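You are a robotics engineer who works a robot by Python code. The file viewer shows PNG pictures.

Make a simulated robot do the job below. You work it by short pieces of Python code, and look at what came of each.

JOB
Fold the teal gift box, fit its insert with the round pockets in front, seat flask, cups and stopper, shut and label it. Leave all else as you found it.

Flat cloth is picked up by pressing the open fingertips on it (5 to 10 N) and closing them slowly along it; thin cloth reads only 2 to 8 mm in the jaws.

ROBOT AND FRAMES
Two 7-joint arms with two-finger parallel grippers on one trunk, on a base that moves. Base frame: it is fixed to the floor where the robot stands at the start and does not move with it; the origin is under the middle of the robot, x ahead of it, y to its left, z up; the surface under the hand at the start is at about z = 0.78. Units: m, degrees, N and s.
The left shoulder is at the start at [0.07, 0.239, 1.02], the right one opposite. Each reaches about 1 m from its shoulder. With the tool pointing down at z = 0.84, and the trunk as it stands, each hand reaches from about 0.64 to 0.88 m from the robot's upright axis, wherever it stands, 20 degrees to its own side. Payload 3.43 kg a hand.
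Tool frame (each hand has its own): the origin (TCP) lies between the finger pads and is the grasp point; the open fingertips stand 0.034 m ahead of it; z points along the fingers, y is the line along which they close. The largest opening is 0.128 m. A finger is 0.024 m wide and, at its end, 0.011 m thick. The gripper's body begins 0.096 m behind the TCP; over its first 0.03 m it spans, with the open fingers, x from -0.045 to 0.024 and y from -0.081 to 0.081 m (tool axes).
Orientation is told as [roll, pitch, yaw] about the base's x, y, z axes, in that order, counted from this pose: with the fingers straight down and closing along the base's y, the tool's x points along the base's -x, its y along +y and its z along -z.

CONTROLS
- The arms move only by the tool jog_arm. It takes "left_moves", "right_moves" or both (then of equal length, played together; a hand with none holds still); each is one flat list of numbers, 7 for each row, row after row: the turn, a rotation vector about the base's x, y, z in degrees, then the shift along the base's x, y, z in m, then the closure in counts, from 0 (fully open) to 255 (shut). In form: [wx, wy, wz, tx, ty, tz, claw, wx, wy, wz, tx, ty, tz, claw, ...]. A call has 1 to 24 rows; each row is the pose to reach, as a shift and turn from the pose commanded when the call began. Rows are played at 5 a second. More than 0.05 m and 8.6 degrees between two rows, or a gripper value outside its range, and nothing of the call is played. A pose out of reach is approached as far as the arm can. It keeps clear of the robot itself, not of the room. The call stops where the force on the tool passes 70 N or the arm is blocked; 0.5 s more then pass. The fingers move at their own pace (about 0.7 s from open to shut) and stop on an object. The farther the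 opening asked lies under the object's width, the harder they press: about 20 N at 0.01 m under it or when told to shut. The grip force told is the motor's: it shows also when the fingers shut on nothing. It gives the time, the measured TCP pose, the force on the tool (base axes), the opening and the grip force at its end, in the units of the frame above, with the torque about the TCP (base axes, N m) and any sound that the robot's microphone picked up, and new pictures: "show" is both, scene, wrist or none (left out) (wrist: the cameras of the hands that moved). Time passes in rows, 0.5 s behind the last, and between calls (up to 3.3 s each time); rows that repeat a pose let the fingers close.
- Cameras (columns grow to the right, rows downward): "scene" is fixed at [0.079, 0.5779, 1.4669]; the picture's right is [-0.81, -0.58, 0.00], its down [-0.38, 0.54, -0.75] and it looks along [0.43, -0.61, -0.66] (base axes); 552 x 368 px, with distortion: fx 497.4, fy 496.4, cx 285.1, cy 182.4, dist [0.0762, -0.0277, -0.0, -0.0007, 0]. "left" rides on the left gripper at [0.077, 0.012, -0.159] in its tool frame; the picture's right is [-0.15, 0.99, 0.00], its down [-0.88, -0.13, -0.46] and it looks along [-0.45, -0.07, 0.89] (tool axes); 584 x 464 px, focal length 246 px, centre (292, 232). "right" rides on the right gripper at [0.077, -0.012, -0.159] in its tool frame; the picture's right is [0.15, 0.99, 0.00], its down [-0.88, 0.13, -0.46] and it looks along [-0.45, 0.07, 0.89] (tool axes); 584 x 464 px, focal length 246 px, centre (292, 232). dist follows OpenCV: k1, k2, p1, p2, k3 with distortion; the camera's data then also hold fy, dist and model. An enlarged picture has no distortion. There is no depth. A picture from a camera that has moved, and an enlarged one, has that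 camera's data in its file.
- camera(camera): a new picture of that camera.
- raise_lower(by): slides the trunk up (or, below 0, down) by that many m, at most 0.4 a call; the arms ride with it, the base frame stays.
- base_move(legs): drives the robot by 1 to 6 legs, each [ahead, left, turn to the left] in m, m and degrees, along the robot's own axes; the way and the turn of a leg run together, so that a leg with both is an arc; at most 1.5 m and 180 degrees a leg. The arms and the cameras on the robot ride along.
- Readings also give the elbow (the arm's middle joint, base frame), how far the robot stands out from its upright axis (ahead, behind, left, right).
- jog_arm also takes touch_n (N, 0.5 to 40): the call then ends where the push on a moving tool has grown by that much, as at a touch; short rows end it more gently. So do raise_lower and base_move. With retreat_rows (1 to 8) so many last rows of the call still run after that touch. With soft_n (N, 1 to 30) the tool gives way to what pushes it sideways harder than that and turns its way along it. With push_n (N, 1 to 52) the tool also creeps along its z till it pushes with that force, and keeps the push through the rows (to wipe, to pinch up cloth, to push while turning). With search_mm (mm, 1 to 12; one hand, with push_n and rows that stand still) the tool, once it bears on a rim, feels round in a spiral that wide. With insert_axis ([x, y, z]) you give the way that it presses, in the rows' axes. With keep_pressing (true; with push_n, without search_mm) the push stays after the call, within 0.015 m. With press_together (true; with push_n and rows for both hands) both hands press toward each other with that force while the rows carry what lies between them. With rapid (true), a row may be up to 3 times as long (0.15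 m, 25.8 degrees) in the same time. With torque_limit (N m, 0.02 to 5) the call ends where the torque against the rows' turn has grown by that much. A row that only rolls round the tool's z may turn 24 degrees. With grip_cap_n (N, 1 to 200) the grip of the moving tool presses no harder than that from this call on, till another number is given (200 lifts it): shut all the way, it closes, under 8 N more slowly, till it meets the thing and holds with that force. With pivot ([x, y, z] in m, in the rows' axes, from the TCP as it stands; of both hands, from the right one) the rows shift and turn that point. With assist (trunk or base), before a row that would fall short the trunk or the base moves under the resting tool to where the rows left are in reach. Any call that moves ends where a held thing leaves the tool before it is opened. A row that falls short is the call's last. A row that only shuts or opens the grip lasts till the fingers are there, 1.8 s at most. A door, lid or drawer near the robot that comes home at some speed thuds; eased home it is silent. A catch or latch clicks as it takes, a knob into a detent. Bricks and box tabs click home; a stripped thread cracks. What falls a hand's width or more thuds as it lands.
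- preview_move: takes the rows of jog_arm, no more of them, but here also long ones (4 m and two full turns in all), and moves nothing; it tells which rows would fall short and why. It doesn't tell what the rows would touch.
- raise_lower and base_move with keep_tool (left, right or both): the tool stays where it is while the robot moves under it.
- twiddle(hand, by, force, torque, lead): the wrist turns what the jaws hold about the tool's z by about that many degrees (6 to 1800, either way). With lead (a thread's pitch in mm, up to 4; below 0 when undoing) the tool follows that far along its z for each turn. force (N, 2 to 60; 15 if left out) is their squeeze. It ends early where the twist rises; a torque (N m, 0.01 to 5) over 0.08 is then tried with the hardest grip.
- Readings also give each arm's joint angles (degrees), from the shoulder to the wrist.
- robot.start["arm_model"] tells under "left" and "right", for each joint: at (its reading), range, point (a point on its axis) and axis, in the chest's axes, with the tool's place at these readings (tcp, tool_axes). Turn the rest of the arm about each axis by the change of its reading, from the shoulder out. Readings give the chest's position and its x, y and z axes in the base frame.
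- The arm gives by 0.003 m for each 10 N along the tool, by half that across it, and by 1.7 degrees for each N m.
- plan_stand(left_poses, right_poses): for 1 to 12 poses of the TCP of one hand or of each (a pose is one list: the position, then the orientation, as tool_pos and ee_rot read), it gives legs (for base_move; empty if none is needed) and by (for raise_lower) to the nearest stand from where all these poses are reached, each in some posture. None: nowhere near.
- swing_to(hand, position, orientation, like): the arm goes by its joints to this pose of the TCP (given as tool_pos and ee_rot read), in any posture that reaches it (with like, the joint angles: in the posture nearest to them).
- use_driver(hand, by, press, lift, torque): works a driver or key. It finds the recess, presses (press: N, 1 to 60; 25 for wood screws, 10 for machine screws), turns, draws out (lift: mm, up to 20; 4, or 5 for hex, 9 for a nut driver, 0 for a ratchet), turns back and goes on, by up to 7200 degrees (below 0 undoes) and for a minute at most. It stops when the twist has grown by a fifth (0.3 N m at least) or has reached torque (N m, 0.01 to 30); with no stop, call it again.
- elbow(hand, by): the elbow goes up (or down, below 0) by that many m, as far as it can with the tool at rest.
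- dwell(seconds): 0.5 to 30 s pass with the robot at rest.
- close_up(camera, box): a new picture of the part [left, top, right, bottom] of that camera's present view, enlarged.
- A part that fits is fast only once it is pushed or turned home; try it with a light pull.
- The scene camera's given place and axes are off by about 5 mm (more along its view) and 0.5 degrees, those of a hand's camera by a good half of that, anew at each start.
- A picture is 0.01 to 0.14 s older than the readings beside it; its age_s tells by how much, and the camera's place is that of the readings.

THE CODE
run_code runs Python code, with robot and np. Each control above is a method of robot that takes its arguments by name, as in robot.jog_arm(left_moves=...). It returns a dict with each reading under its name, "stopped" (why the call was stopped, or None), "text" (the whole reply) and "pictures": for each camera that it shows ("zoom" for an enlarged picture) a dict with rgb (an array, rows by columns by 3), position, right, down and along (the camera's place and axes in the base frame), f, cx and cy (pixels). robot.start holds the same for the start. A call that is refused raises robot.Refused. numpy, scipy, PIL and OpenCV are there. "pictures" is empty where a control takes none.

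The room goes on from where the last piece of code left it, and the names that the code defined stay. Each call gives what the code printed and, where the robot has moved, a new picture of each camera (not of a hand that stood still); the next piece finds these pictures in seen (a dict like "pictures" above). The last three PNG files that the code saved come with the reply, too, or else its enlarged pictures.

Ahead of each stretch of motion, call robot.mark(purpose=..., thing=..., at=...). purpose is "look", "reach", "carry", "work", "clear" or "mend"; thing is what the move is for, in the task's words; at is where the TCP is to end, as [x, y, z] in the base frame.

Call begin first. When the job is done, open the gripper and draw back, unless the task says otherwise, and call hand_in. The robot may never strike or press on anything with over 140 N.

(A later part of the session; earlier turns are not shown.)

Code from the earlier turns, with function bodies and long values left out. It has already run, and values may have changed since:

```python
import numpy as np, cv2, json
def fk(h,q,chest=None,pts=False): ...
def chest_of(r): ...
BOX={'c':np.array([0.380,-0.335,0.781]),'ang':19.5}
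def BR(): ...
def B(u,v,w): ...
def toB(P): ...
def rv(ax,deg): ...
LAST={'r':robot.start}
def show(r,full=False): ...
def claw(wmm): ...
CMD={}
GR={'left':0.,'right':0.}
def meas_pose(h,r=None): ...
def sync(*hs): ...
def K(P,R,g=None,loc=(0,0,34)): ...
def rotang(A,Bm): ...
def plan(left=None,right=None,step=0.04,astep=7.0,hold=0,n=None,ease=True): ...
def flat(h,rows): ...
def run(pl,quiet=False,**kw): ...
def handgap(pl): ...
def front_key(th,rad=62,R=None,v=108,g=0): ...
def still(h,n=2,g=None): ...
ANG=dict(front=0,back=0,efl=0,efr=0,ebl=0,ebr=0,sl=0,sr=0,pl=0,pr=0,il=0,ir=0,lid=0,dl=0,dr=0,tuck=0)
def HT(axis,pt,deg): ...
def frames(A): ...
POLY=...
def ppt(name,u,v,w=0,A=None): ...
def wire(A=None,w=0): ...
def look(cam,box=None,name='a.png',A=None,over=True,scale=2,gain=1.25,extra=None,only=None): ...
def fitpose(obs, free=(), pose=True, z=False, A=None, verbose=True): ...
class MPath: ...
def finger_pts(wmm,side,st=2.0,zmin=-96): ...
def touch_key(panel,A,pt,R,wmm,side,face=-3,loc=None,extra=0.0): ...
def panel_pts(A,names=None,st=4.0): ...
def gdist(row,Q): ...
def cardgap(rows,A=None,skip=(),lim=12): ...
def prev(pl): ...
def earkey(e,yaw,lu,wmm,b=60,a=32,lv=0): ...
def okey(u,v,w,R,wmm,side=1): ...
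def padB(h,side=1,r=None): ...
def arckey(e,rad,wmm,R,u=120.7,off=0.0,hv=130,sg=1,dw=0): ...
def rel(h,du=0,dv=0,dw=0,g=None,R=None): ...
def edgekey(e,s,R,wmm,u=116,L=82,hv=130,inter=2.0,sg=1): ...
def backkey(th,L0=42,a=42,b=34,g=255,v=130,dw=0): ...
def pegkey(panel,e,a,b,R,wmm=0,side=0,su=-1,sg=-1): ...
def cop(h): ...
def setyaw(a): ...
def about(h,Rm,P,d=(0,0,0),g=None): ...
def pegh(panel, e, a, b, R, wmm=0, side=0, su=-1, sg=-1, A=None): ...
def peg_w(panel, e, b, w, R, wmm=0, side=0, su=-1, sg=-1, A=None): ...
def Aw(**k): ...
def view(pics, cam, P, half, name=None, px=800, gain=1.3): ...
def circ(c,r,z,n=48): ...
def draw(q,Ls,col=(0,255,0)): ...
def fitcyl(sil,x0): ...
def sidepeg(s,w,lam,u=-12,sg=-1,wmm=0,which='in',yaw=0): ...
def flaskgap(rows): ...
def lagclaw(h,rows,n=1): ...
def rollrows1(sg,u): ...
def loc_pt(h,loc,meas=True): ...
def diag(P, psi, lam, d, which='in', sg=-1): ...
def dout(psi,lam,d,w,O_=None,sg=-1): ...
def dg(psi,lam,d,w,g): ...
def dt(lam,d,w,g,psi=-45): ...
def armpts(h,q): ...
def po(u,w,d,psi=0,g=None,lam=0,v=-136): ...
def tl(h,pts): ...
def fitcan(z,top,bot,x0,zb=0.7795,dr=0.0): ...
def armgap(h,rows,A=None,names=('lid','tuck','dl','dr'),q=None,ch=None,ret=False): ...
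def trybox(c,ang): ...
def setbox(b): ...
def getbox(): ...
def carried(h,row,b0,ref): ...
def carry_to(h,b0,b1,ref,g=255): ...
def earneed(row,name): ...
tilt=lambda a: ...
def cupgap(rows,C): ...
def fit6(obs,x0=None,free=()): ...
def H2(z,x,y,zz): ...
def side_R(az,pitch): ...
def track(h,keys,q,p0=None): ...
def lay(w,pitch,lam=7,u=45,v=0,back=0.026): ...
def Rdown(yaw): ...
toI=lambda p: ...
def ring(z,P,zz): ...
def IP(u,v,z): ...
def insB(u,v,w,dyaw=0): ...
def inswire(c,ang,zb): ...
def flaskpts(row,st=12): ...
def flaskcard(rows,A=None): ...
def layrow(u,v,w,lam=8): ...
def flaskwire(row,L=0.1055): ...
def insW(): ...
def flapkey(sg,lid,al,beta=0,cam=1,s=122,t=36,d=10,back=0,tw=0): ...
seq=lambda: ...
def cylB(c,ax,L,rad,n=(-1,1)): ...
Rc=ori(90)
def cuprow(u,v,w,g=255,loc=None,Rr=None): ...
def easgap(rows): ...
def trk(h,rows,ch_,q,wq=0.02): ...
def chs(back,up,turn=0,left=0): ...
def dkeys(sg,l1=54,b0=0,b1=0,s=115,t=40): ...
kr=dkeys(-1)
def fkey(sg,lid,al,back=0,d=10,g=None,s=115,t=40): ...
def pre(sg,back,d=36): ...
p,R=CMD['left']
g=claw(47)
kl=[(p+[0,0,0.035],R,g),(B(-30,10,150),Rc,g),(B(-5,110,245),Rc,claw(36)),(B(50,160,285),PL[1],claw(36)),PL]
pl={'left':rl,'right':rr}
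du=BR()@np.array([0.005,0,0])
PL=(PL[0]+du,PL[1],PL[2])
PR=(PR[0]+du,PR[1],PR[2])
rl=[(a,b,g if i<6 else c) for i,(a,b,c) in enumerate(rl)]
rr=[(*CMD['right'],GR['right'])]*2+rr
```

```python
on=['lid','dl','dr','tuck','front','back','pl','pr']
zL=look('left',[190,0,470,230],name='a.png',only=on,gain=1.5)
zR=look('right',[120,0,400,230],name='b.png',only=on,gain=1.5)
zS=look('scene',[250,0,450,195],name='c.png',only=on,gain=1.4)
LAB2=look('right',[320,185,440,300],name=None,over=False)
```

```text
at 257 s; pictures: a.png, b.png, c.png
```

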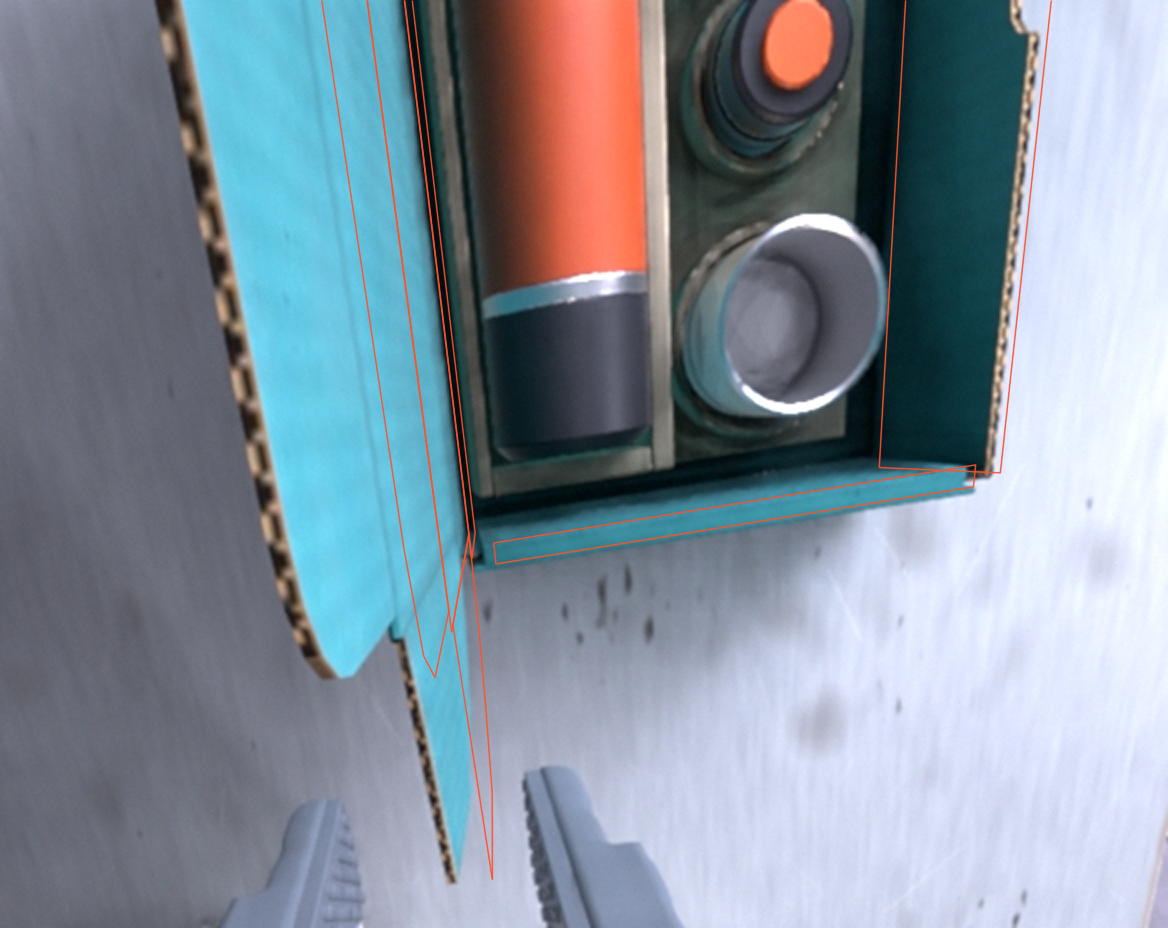

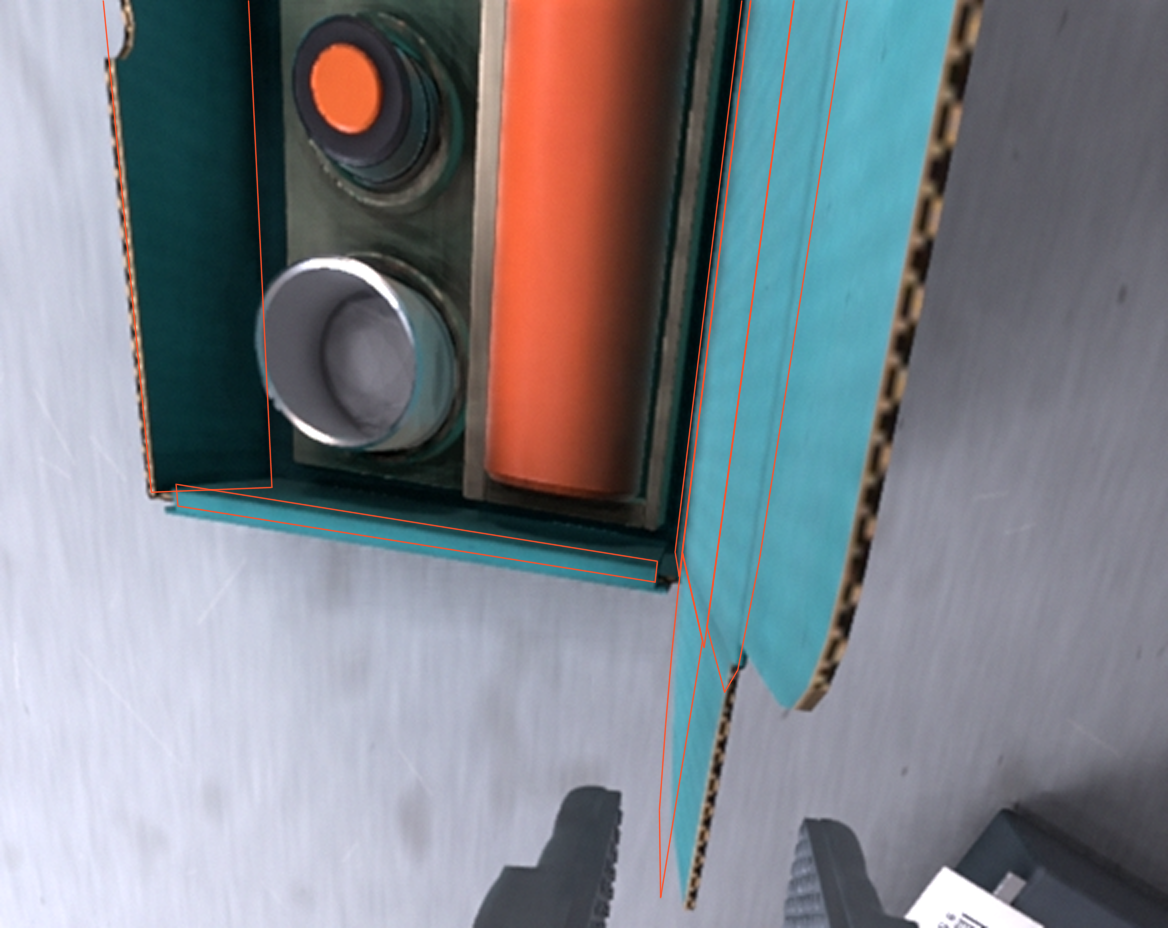

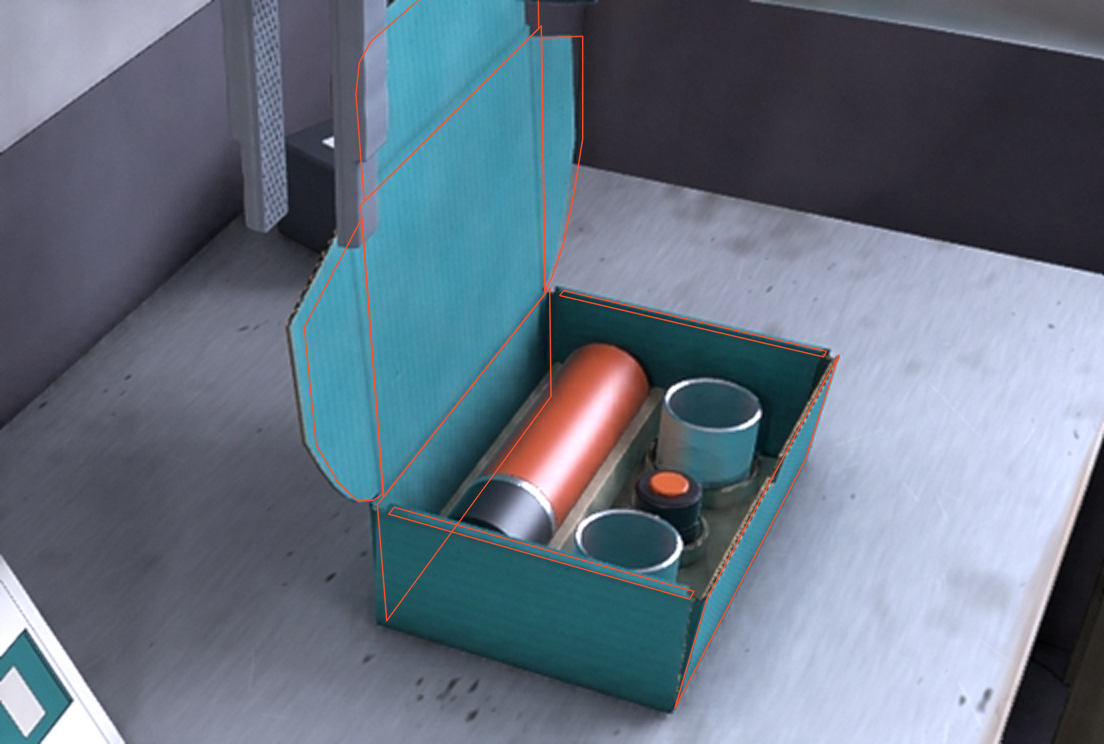

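```python
print(POLY['pl'],POLY['sl'])
obs=[(zL,453,882,'dl',303,190.5,-1.3),(zL,398,637,'lid',334,122,-1.3),(zL,988,474,'front',-164.6,130,-1.3),
(zR,690,906,'dr',303,-190.5,-1.3),(zR,741,662,'lid',334,-122,-1.3),(zR,152,494,'front',-164.6,-130,-1.3),
(zS,289,327,'dl',303,190.5,-1.3),(zS,572,37,'dr',303,-190.5,-1.3),(zS,705,600,'front',-164.6,130,-1.3),(zS,834,357,'front',-164.6,-130,-1.3)]
hu=max(abs(a) for a,b in POLY['pl'])
obs+=[(zL,484,553,'pl',hu,215,-2.6),(zL,968,477,'pl',-hu,215,-2.6),(zR,175,497,'pr',-hu,-215,-2.6),(zR,656,572,'pr',hu,-215,-2.6),(zL,472,545,'lid',164.6,122,0),(zR,680,558,'lid',164.6,-122,0)]
B0=(BOX['c'].copy(),BOX['ang'],dict(ANG))
fitpose(obs,free=('lid','back','front'))
print(ppt('lid',164.6,0,-1.5),ppt('front',-164.6,0,0))
```

```text
[(-84, 211.5), (84, 211.5), (84, 218.5), (-84, 218.5)] [(-88, 133.3), (88, 133.3), (88, 211.5), (-88, 211.5)]
box [ 0.4593 -0.2828  0.7822] 8.18 {'lid': np.float64(-4.9), 'back': np.float64(86.4), 'front': np.float64(85.4)} res mm [ 1.  -0.1  0.4 -0.2  1.5  0.7 -0.6 -0.9  1.5 -1.   0.9 -1.1 -0.6 -1.5
  0.1 -1.1 -1.4 -1.6  1.6 -1.2  1.2  0.5  0.7  0.8  0.7 -0.9  1.2  0.8
 -1.3 -4.2 -0.4 -1.6]
[91.2297313   0.         76.64465912] [-91.05921693   0.          76.66962232]
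at 257 s; pictures: none, as the robot has not moved
```

```python
robot.mark(purpose='reach',thing="the lid's side flaps (room for the arms)",at=PL[0].tolist())
r=show(robot.base_move(legs=[[-0.13,0.015,-3]],keep_tool='both'))
print(r['robot x, y, heading'],r['chest position'])
```

```text
t 260.3 stopped: None
  left tcp [0.5494, -0.1042, 1.0659] rot [2.4, 0.1, 98.5] tipB [113.1 163.9 249.7] F_B [-0.8 -0.1  0. ] w 0.0357 g 0.1 q [96, 13, -99, 46, -79, 90, -55]
  right tcp [0.5998, -0.4225, 1.0684] rot [-2.3, 0.1, -81.8] tipB [ 117.8 -158.2  252.2] F_B [-0.6  0.3 -0.2] w 0.0357 g 0.1 q [90, 11, -79, 37, -98, 98, -67]
  > stops so far: 1, the hardest at 77 N
[-0.2234, -0.3301, 5.9] [-0.218, -0.3306, 1.2705]
at 260 s; pictures: scene
```

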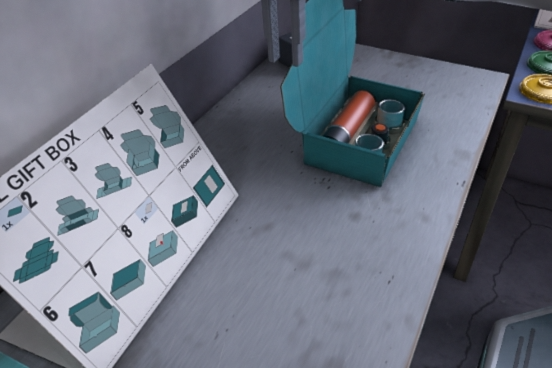

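```python
sync();ch0=chest_of(LAST['r'])
OFF=90-ANG['back']   # lid angle that stands upright
def lidang(phi): return 90+OFF-phi
L=[(96,0),(92,12),(87,30),(82,52),(77,74),(72,91),(66,93),(58,93),(50,93),(41,93)]
def dk(sg,g=255): return [fkey(sg,lidang(ph),a,g=g) for ph,a in L]+[fkey(sg,lidang(41),93,back=50,g=g)]
for up in (0,-0.06,-0.11):
    for h,sg in (('left',1),('right',-1)):
        T=trk(h,dk(sg),chs(0,up),LAST['r'][h+'_joint angles'],wq=0.02);print(up,h,round(max(x[1] for x in T)),round(min(x[2] for x in T)),T[0][0].round(),T[-1][0].round())
for up in (0,-0.06,-0.11):
    sh=lambda ks:[(k[0]-np.array([0,0,up]),k[1],k[2]) for k in ks]
    pl={'left':sh(dk(1)),'right':sh(dk(-1))}
    print(up,robot.preview_move(**{h+'_moves':flat(h,v) for h,v in pl.items()})['text'][-900:]);print()
```

```text
0 left 0 5 [  91.   10. -100.   39.  -79.   89.  -59.] [  84.   27. -112.  127. -156.   92.  116.]
0 right 0 1 [ 86.   9. -81.  32. -97.  96. -70.] [  76.   39. -102.  129. -161.   84.  100.]
-0.06 left 0 13 [  95.   10. -100.   39.  -77.   94.  -59.] [  92.   27. -111.  130. -148.   92.  116.]
-0.06 right 0 7 [ 90.   9. -80.  32. -96. 101. -70.] [  75.   40.  -90.  132. -154.   90.   92.]
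-0.11 left 0 12 [ 99.   9. -99.  37. -76.  98. -60.] [ 100.   27. -110.  132. -140.   91.  117.]
-0.11 right 0 10 [ 94.   8. -80.  29. -95. 104. -71.] [  83.   40.  -91.  134. -146.   91.   94.]
0 every row is in reach

-0.06 every row is in reach

-0.11 every row is in reach
at 260 s; pictures: scene
```

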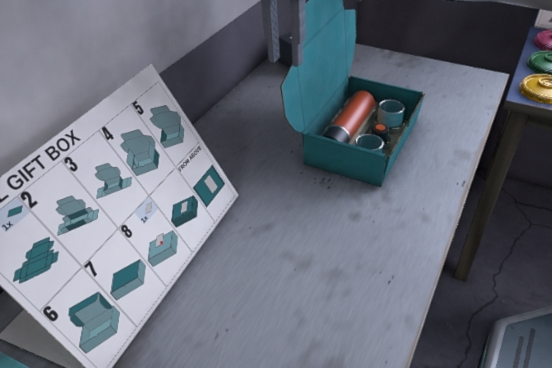

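```python
zL=look('left',[190,60,400,260],name='a.png',only=on,gain=1.5)
zR=look('right',[190,60,400,260],name='b.png',only=on,gain=1.5)
for h in ('left','right'):
    rows=[(CMD[h][0]-[0,0,d],CMD[h][1],GR[h]) for d in (0,0.02,0.04,0.06)];cardgap(rows,lim=20)
```

```text
row 1 {'dl': 16}
  row 2 {'dl': 14}
  row 3 {'dl': 11}
  row 1 {'dr': 13}
  row 2 {'dr': 10}
  row 3 {'dr': 7}
at 260 s; pictures: a.png, b.png
```

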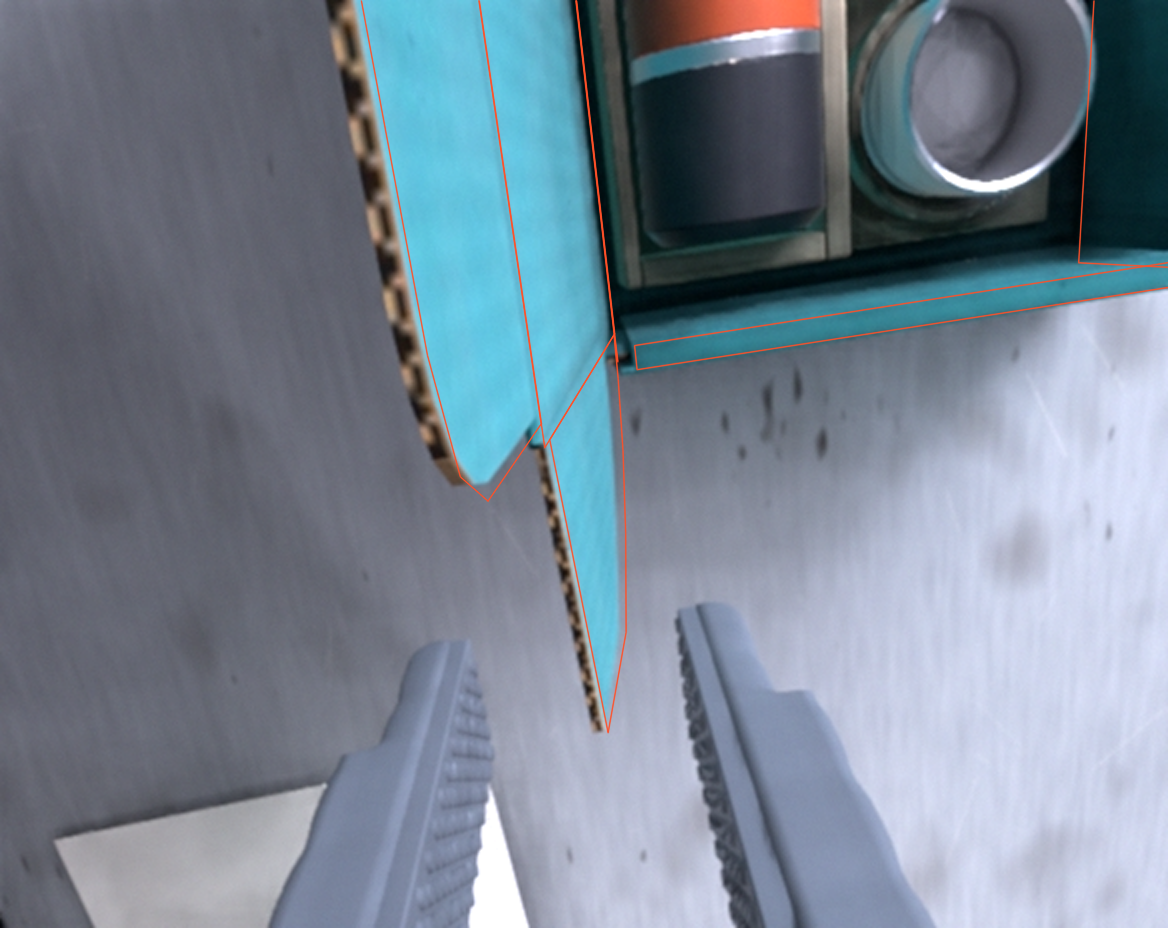

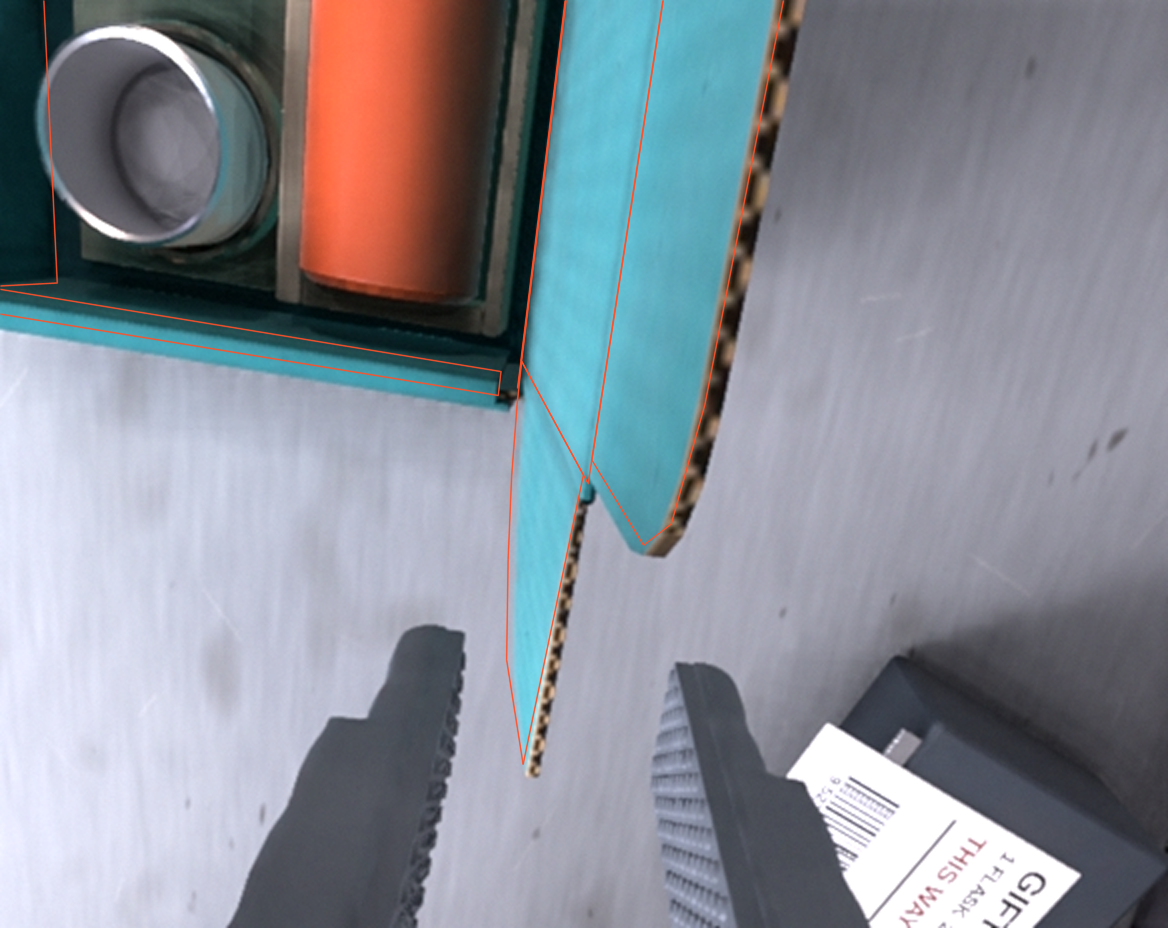

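```python
robot.mark(purpose='reach',thing="the lid's side flaps",at=(CMD['left'][0]-[0,0,0.06]).tolist())
r=show(robot.raise_lower(by=-0.06));sync()
assert not r['stopped']
a0={h:fkey(sg,lidang(97),0,d=20) for h,sg in (('left',1),('right',-1))}
pl={h:[a0[h],(a0[h][0],a0[h][1],255)]+[(a0[h][0],a0[h][1],255)]*4 for h in a0}
r=run(pl,grip_cap_n=10)
print(r['chest position'])
```

```text
t 261.8 stopped: None
  left tcp [0.5482, -0.1015, 1.0085] rot [2.2, 0.1, 98.6] tipB [112.5 166.7 192.3] F_B [-0.3  0.7 -0.5] w 0.0357 g 0.0 q [96, 13, -100, 46, -79, 90, -55]
  right tcp [0.5974, -0.423, 1.0091] rot [-2.2, 0.1, -81.8] tipB [ 115.4 -158.4  192.9] F_B [-0.6 -0.4  0.1] w 0.0357 g 0.1 q [90, 11, -80, 38, -98, 98, -67]
  > stops so far: 1, the hardest at 77 N
t 265.3 stopped: None
  left tcp [0.5436, -0.1082, 1.0063] rot [6.8, -0.1, 98.2] tipB [104.2 160.9 190.3] F_B [ 1.1 -1.3  0.1] w 0.0027 g 10.3 q [95, 10, -99, 39, -77, 94, -59]
  right tcp [0.5917, -0.4262, 1.0053] rot [-7.1, -0.2, -81.6] tipB [ 106.4 -160.9  189.4] F_B [-1.   0.9 -0.5] w 0.0023 g 10.3 q [90, 7, -80, 27, -97, 101, -72]
  > left joints allow a turn about the tool's z of: [110.0, -230.0]
  > right joints allow a turn about the tool's z of: [240.0, -90.0]
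  > stops so far: 1, the hardest at 77 N
[-0.2179, -0.3301, 1.2129]
at 265 s; pictures: scene, right, left
```

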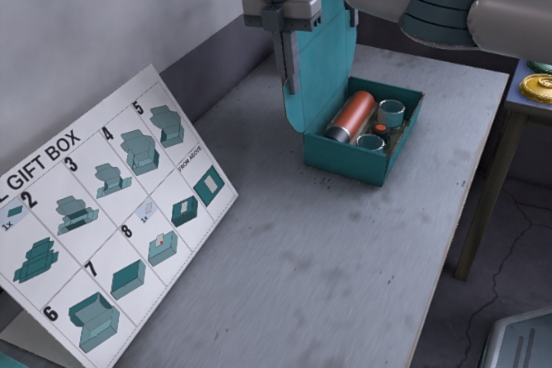

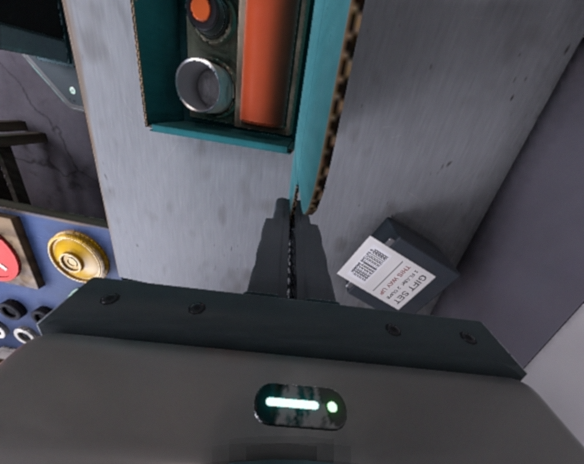

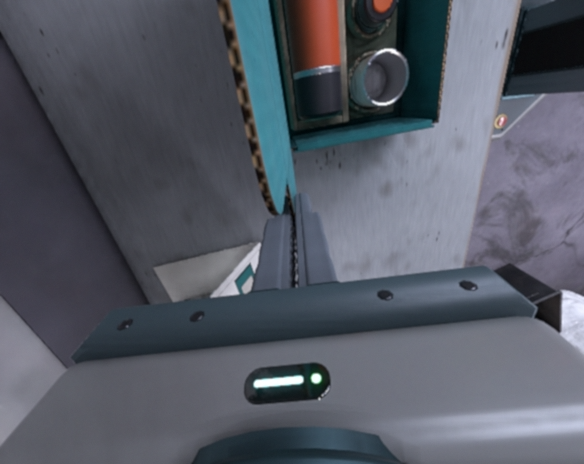

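```python
LAB3=look('right',[325,205,470,320],name=None,over=False)
def seg(pts,n):
    pts=np.array(pts,float);s=np.r_[0,np.cumsum(np.linalg.norm(np.diff(pts,axis=0),axis=1))];u=np.linspace(0,s[-1],n+1)[1:]
    return np.c_[[np.interp(u,s,pts[:,i]) for i in range(pts.shape[1])]].T
S1=seg([(97,0),(94,15),(89,40),(83,65),(77,86),(71,95)],18)
pl={h:[fkey(sg,lidang(ph),a,g=255) for ph,a in S1] for h,sg in (('left',1),('right',-1))}
print(max(rotang(a[1],b[1]) for a,b in zip(pl['left'][:-1],pl['left'][1:])),handgap(pl))
print(robot.preview_move(**{h+'_moves':flat(h,v) for h,v in pl.items()})['text'][-200:])
robot.mark(purpose='work',thing="fold the lid's side flaps",at=pl['left'][-1][0].tolist())
r=run(pl,touch_n=22)
ANG.update(lid=lidang(71),dl=95,dr=95)
zS=look('scene',[250,0,450,195],name='c.png',only=on,gain=1.4)
```

```text
5.508758174324982 [117, 112, 109, 106, 105, 104, 106, 108, 111, 116, 118, 109, 101, 94, 88, 84, 80, 67]
every row is in reach
t 270.7 stopped: None
  left tcp [0.4435, -0.1663, 0.9865] rot [1.6, 19.1, -166.5] tipB [ 12.1 117.6 172.2] F_B [1.4 2.5 1.1] w 0.0027 g 10.9 q [102, 25, -107, 99, -101, 73, 84]
  right tcp [0.4791, -0.4005, 0.9866] rot [-1.9, 18.8, -177.3] tipB [  13.8 -119.3  172.2] F_B [-2.3 -3.3  1.7] w 0.0023 g 11.2 q [79, 31, -73, 99, -115, 93, 66]
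  > left joints allow a turn about the tool's z of: [250.0, -90.0]
  > right joints allow a turn about the tool's z of: [120.0, -240.0]
  > stops so far: 1, the hardest at 77 N
at 271 s; pictures: scene, right, left, c.png
```

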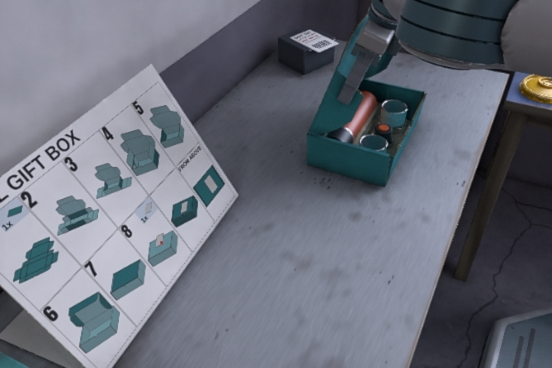

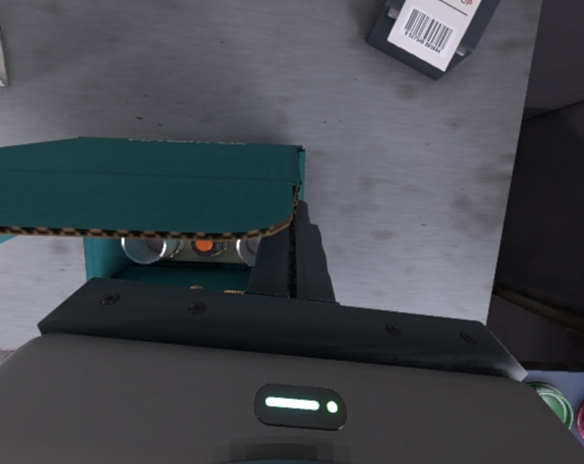

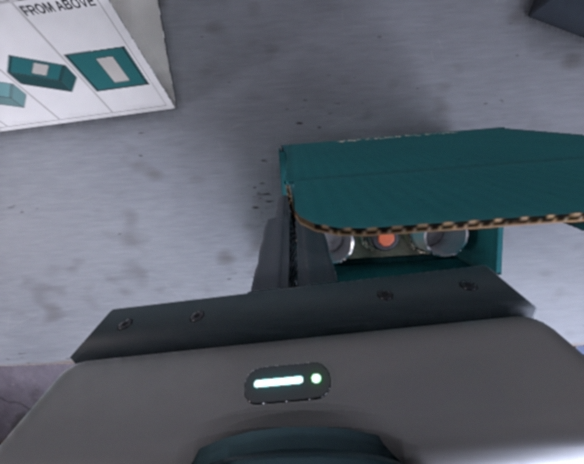

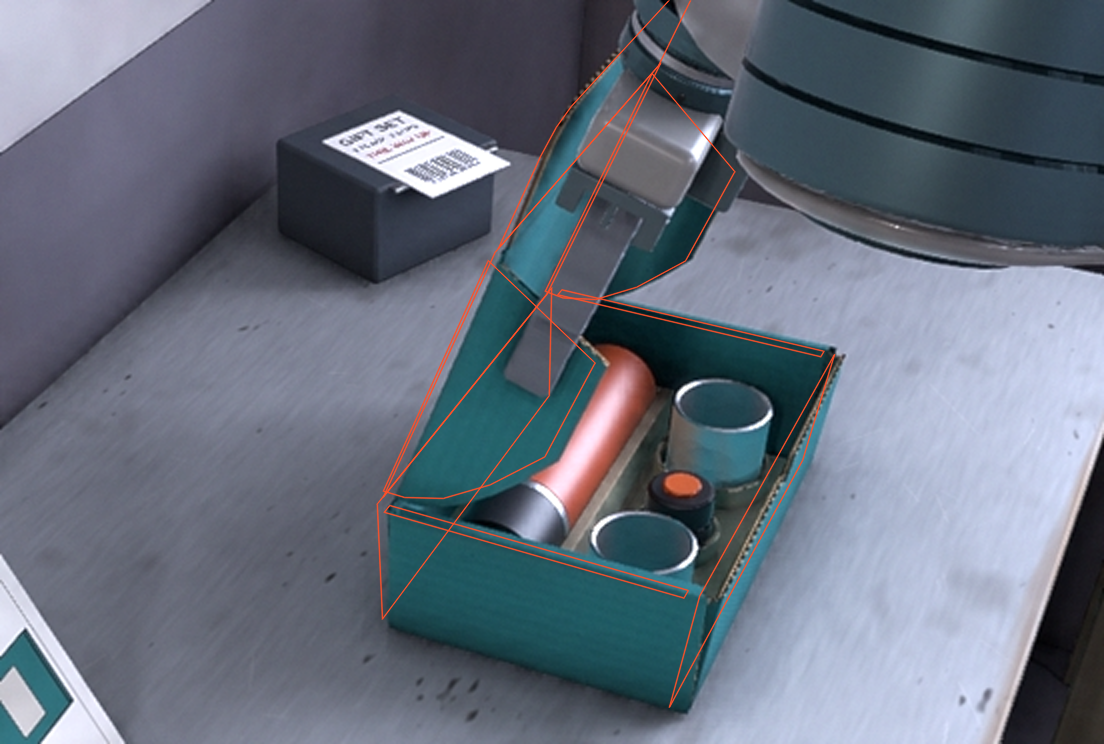

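```python
LABs=look('scene',[270,20,350,80],name='lab_s.png',over=False,gain=1.2)
LAB4=look('right',[350,0,510,100],name='lab_r.png',over=False,gain=1.1)
zS=look('scene',[290,60,440,190],name='a.png',over=False,gain=1.6)
zL=look('left',[255,120,335,215],name='b.png',over=False,gain=1.9)
zR=look('right',[255,120,335,215],name='c.png',over=False,gain=1.9)
```

```text
at 271 s; pictures: a.png, b.png, c.png
```

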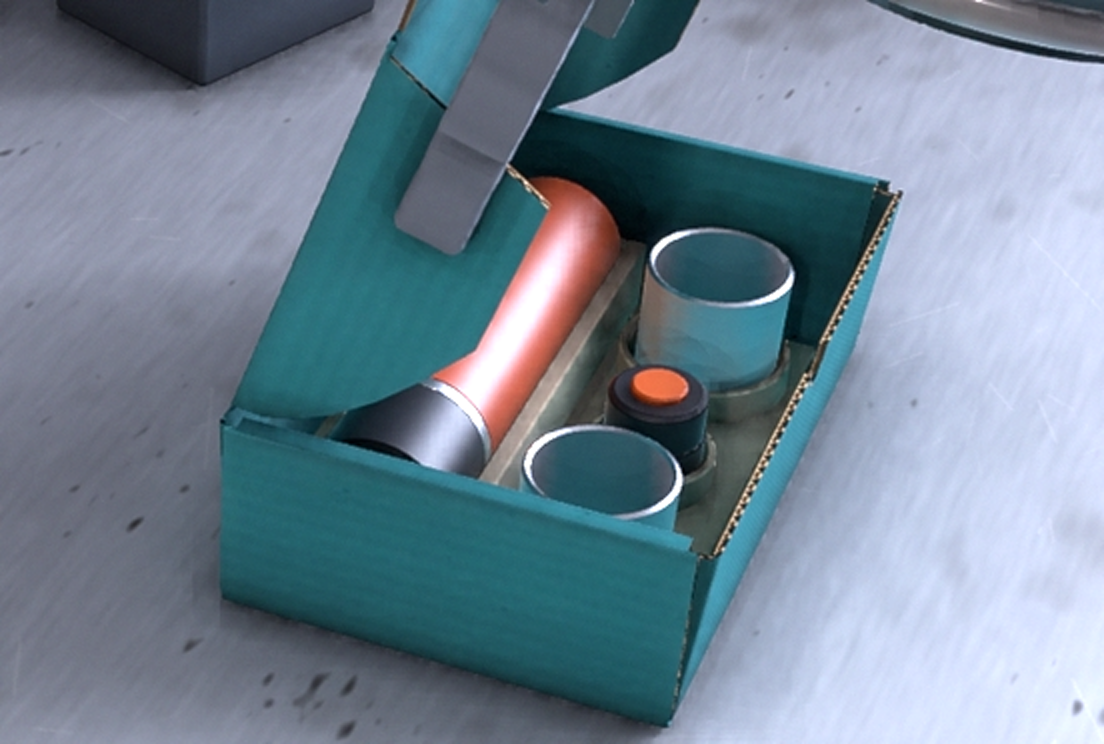

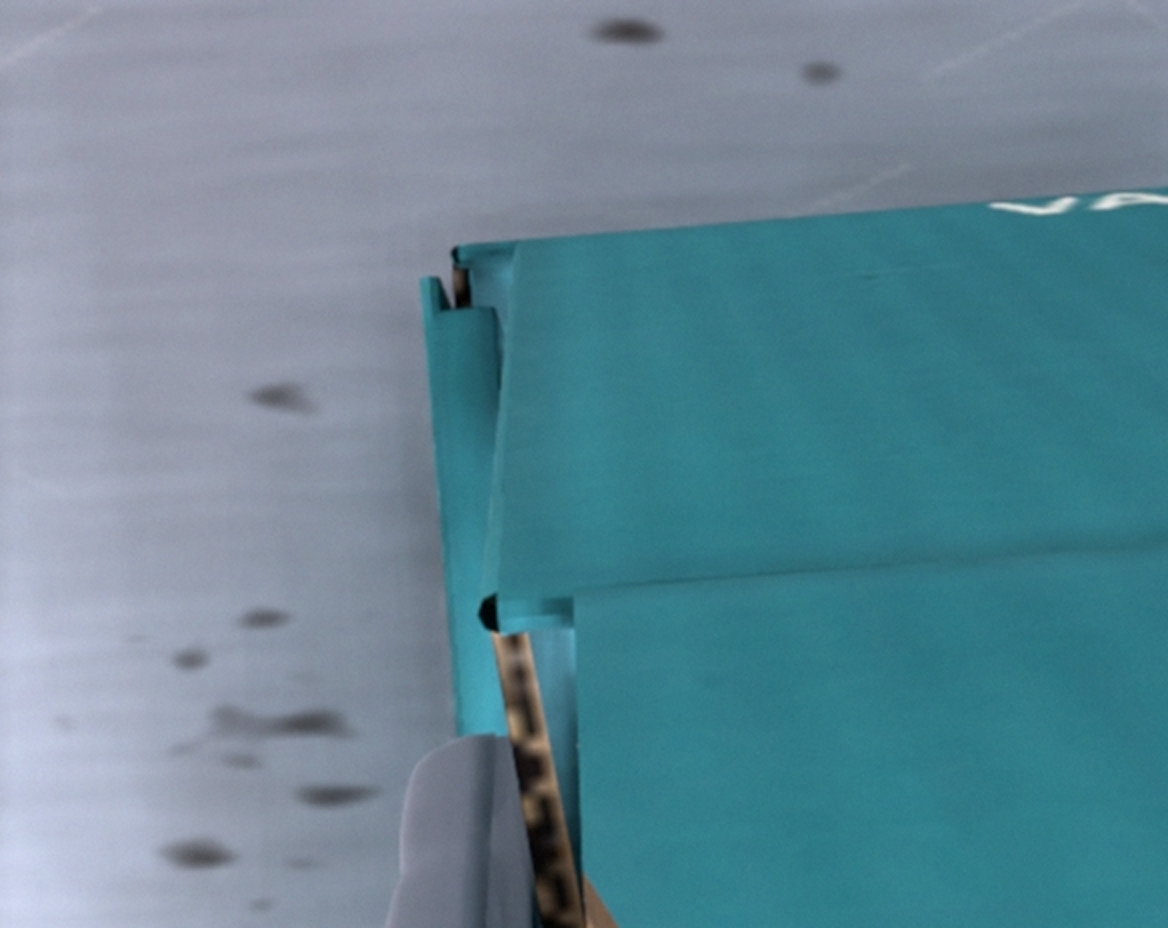

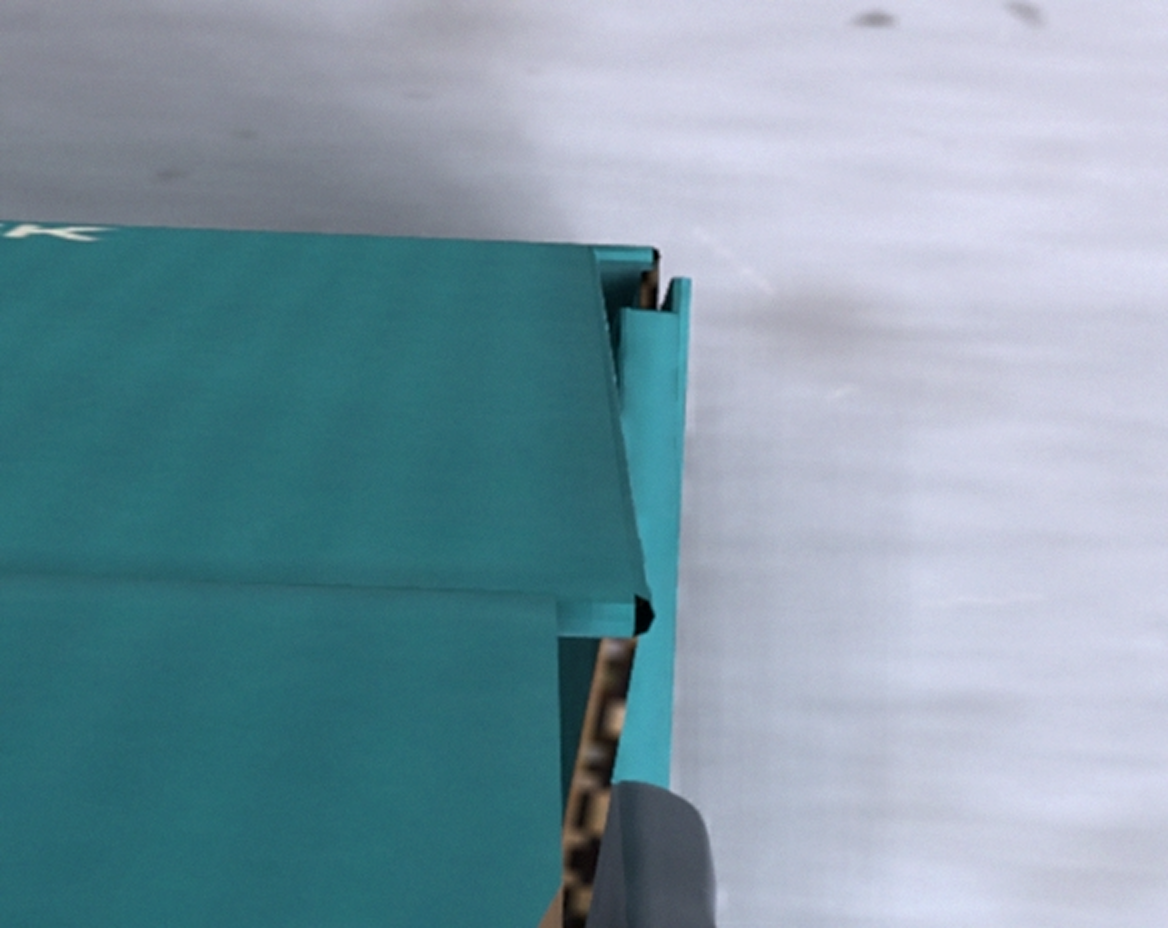

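```python
obs=[(zS,222,422,'sl',88,211.5,-2.6),(zS,222,599,'sl',88,133.3,-2.6),(zS,668,726,'sl',-88,133.3,-2.6),(zS,695,555,'sl',-88,211.5,-2.6),(zS,888,183,'sr',-88,-211.5,-1.3),
(zS,712,557,'front',-164.6,130,-1.3),(zS,900,193,'front',-164.6,-130,-1.3),(zS,395,42,'lid',334,122,-1.3),(zS,548,207,'dl',303,190.5,-1.3),
(zL,455,253,'back',164.6,130,-1.5),(zL,428,279,'sl',88,211.5,-1.5),(zL,492,612,'lid',334,122,-1.5),
(zR,657,255,'back',164.6,-130,-1.5),(zR,684,280,'sr',88,-211.5,-1.5),(zR,640,613,'lid',334,-122,-1.5)]
Hold=B(*ppt('lid',164.6,0,-1.5))
fitpose(obs,free=('lid','back','front'))
Hn=ppt('lid',164.6,0,-1.5);print(Hn,toB(Hold),'phi',180-ANG['back']-ANG['lid'])
for h in ('left','right'):
    p,R=meas_pose(h);T=frames(ANG)['lid'];print(h,(np.linalg.inv(T)@np.r_[toB(p+R[:,2]*0.034),1])[:3]-[164.6,0,0])
```

```text
box [ 0.4539 -0.2845  0.7822] 8.77 {'lid': np.float64(21.6), 'back': np.float64(86.8), 'front': np.float64(85.5)} res mm [-0.1  1.9 -1.9 -1.3 -0.8  1.6 -0.1  1.4  2.1  1.3 -0.5 -0.5  0.6 -0.1
 -0.1 -1.2  0.  -0.4  1.5  0.9  1.7  0.8  1.2  1.7 -0.5 -1.5 -0.6 -1.6
 -0.8 -0.9]
[90.72816501  0.         76.67468487] [ 9.68904420e+01 -9.54116326e-02  7.66446591e+01] phi 71.61166143838501
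left [113.28080257 118.33257279  36.49939359]
right [ 113.53937533 -118.56510218   37.12709738]
at 271 s; pictures: none, as the robot has not moved
```

```python
def lidang(phi): return 180-ANG['back']-phi
ph0=180-ANG['back']-ANG['lid'];D=ph0-39
pl={h:[about(h,rv('v',-a),Hn) for a in np.linspace(0,D,13)[1:]] for h in ('left','right')}
print([toB(x[0]+x[1][:,2]*0.034).round(1) for x in pl['left'][-1:]],handgap(pl))
t=robot.preview_move(**{h+'_moves':flat(h,v) for h,v in pl.items()})['text'];print(t[-300:])
assert 'every row' in t
robot.mark(purpose='work',thing='tip the lid, flaps inside the walls',at=pl['left'][-1][0].tolist())
r=run(pl,touch_n=14)
ANG.update(lid=lidang(39))
zS=look('scene',[270,40,450,195],name='c.png',only=on,gain=1.4)
```

```text
[array([-17.9, 119. , 120.8])] [67, 67, 67, 67, 67, 67, 67, 67, 67, 67, 67, 67]
every row is in reach
t 274.8 stopped: None
  left tcp [0.3893, -0.1742, 0.9254] rot [5.6, 51.6, -163.9] tipB [-20.3 118.9 122.2] F_B [0.8 0.6 3.3] w 0.0027 g 9.9 q [93, 24, -119, 124, -154, 87, 123]
  right tcp [0.4259, -0.4076, 0.922] rot [-7.3, 51.6, 179.4] tipB [ -19.6 -117.5  118.9] F_B [ 1.1 -1.2  1.3] w 0.0023 g 10.8 q [63, 39, -82, 126, -164, 86, 87]
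  > left joints allow a turn about the tool's z of: [320.0, -80.0]
  > right joints allow a turn about the tool's z of: [90.0, -310.0]
  > stops so far: 1, the hardest at 77 N
at 275 s; pictures: scene, right, left, c.png
```

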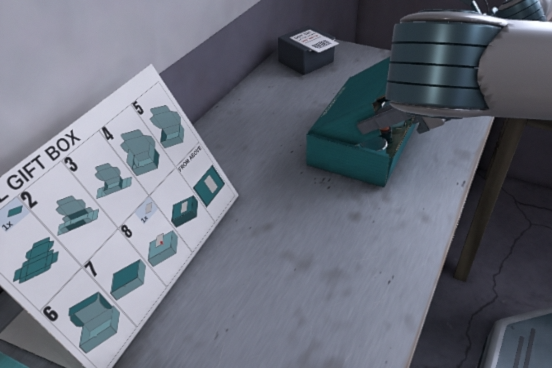

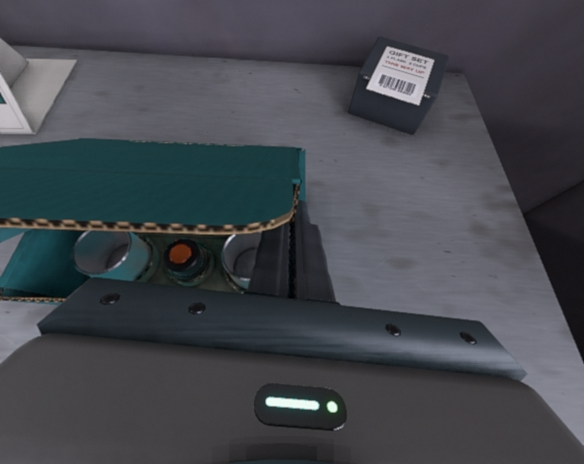

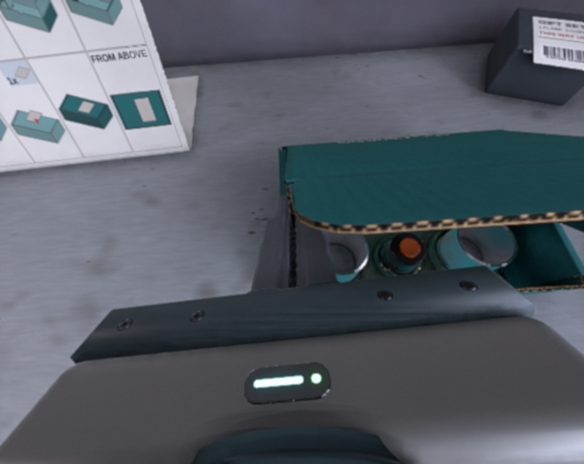

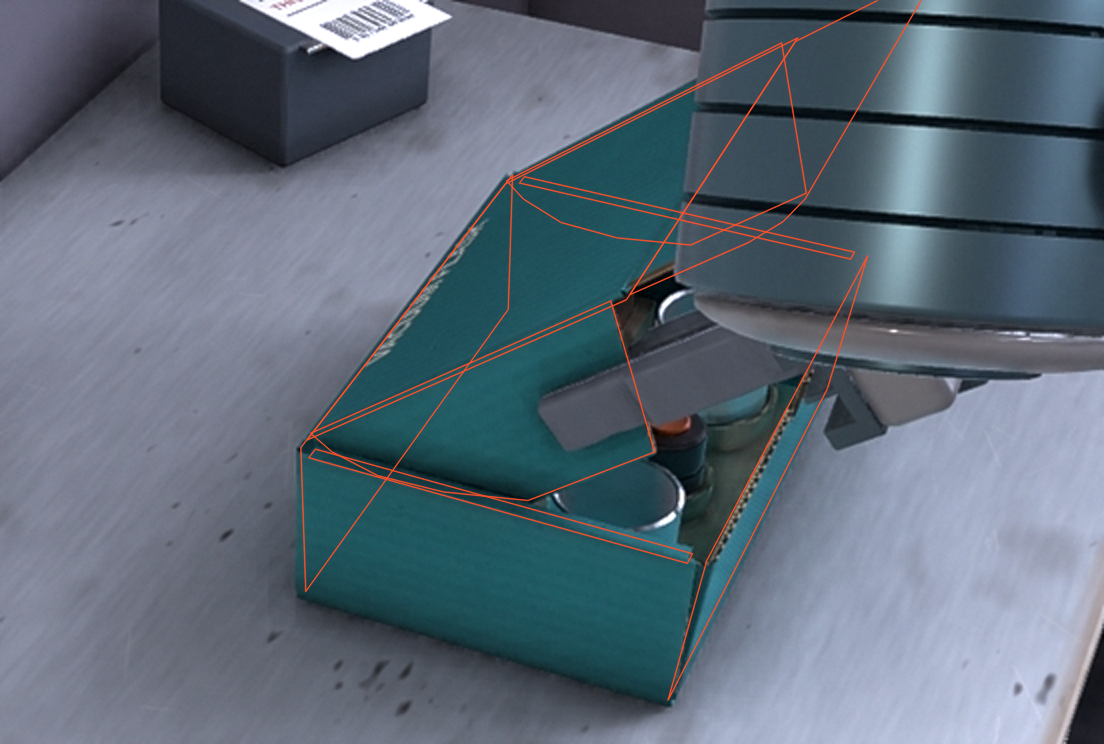

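```python
LAB5=look('right',[340,25,460,140],name=None,over=False)
LAB6=look('left',[475,0,584,115],name=None,over=False)
SH=look('left',[100,75,185,145],name='sheet.png',over=False,gain=1.1)
g=claw(16);pl={}
for h,sg in (('left',1),('right',-1)):
    p,R=CMD[h];v=BR()[:,1]*sg;z=R[:,2]
    pl[h]=[(p,R,g),(p+v*0.002,R,g),(p+v*0.004-z*0.015,R,g),(p+v*0.005-z*0.036,R,g),(p+v*0.015-z*0.052,R,g),(p+v*0.04-z*0.056,R,g)]
    cardgap(pl[h],A=Aw(dl=88,dr=88),lim=6)
t=robot.preview_move(**{h+'_moves':flat(h,v) for h,v in pl.items()})['text'];print(t[-400:])
```

```text
row 0 {'tuck': 2, 'dl': 1}
  row 1 {'tuck': 2, 'dl': 3}
  row 2 {'dl': 5}
  row 3 {'dl': 4}
  row 0 {'tuck': 3, 'dr': -1}
  row 1 {'tuck': 3, 'dr': 1}
  row 2 {'dr': 3}
  row 3 {'dr': 5}
every row is in reach
at 275 s; pictures: scene, sheet.png
```

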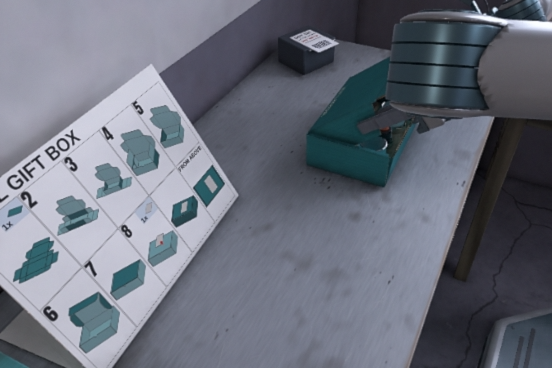

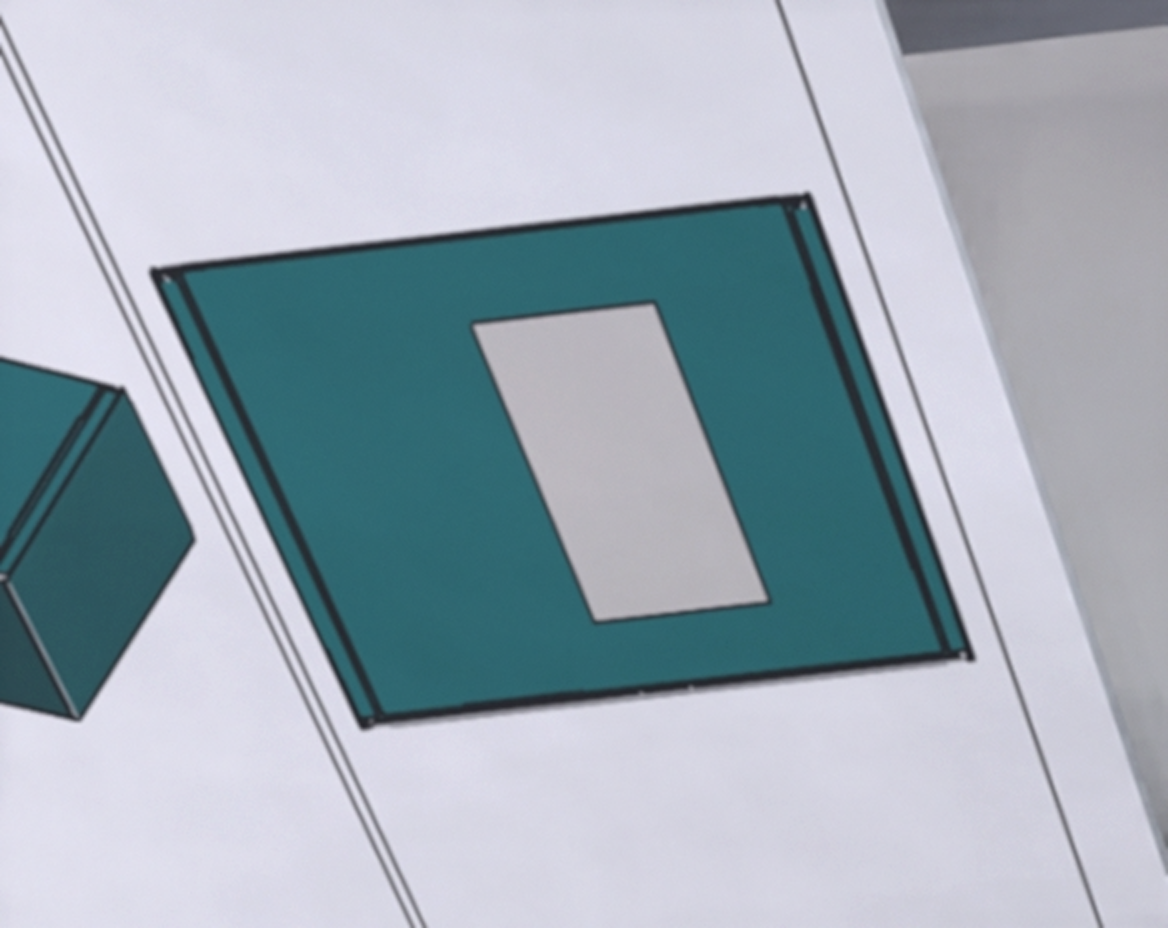

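```python
robot.mark(purpose='clear',thing="the lid's side flaps",at=pl['right'][-1][0].tolist())
r=run(pl)
ANG.update(dl=88,dr=88)
zS=look('scene',[270,40,450,195],name='c.png',only=on,gain=1.4)
```

```text
t 277.5 stopped: None
  left tcp [0.3393, -0.1452, 0.9592] rot [5.8, 51.0, -164.2] tipB [-65.5 154.9 155.7] F_B [ 0.2 -0.   0.7] w 0.0166 g 0.0 q [96, 30, -118, 136, -152, 91, 124]
  right tcp [0.3873, -0.454, 0.9571] rot [-6.9, 51.2, 179.7] tipB [ -65.  -157.5  153.7] F_B [-0.1  0.5 -0.4] w 0.0165 g 0.0 q [64, 46, -80, 136, -160, 90, 87]
  > left joints allow a turn about the tool's z of: [320.0, -80.0]
  > right joints allow a turn about the tool's z of: [100.0, -310.0]
  > stops so far: 1, the hardest at 77 N
at 277 s; pictures: scene, right, left, c.png
```

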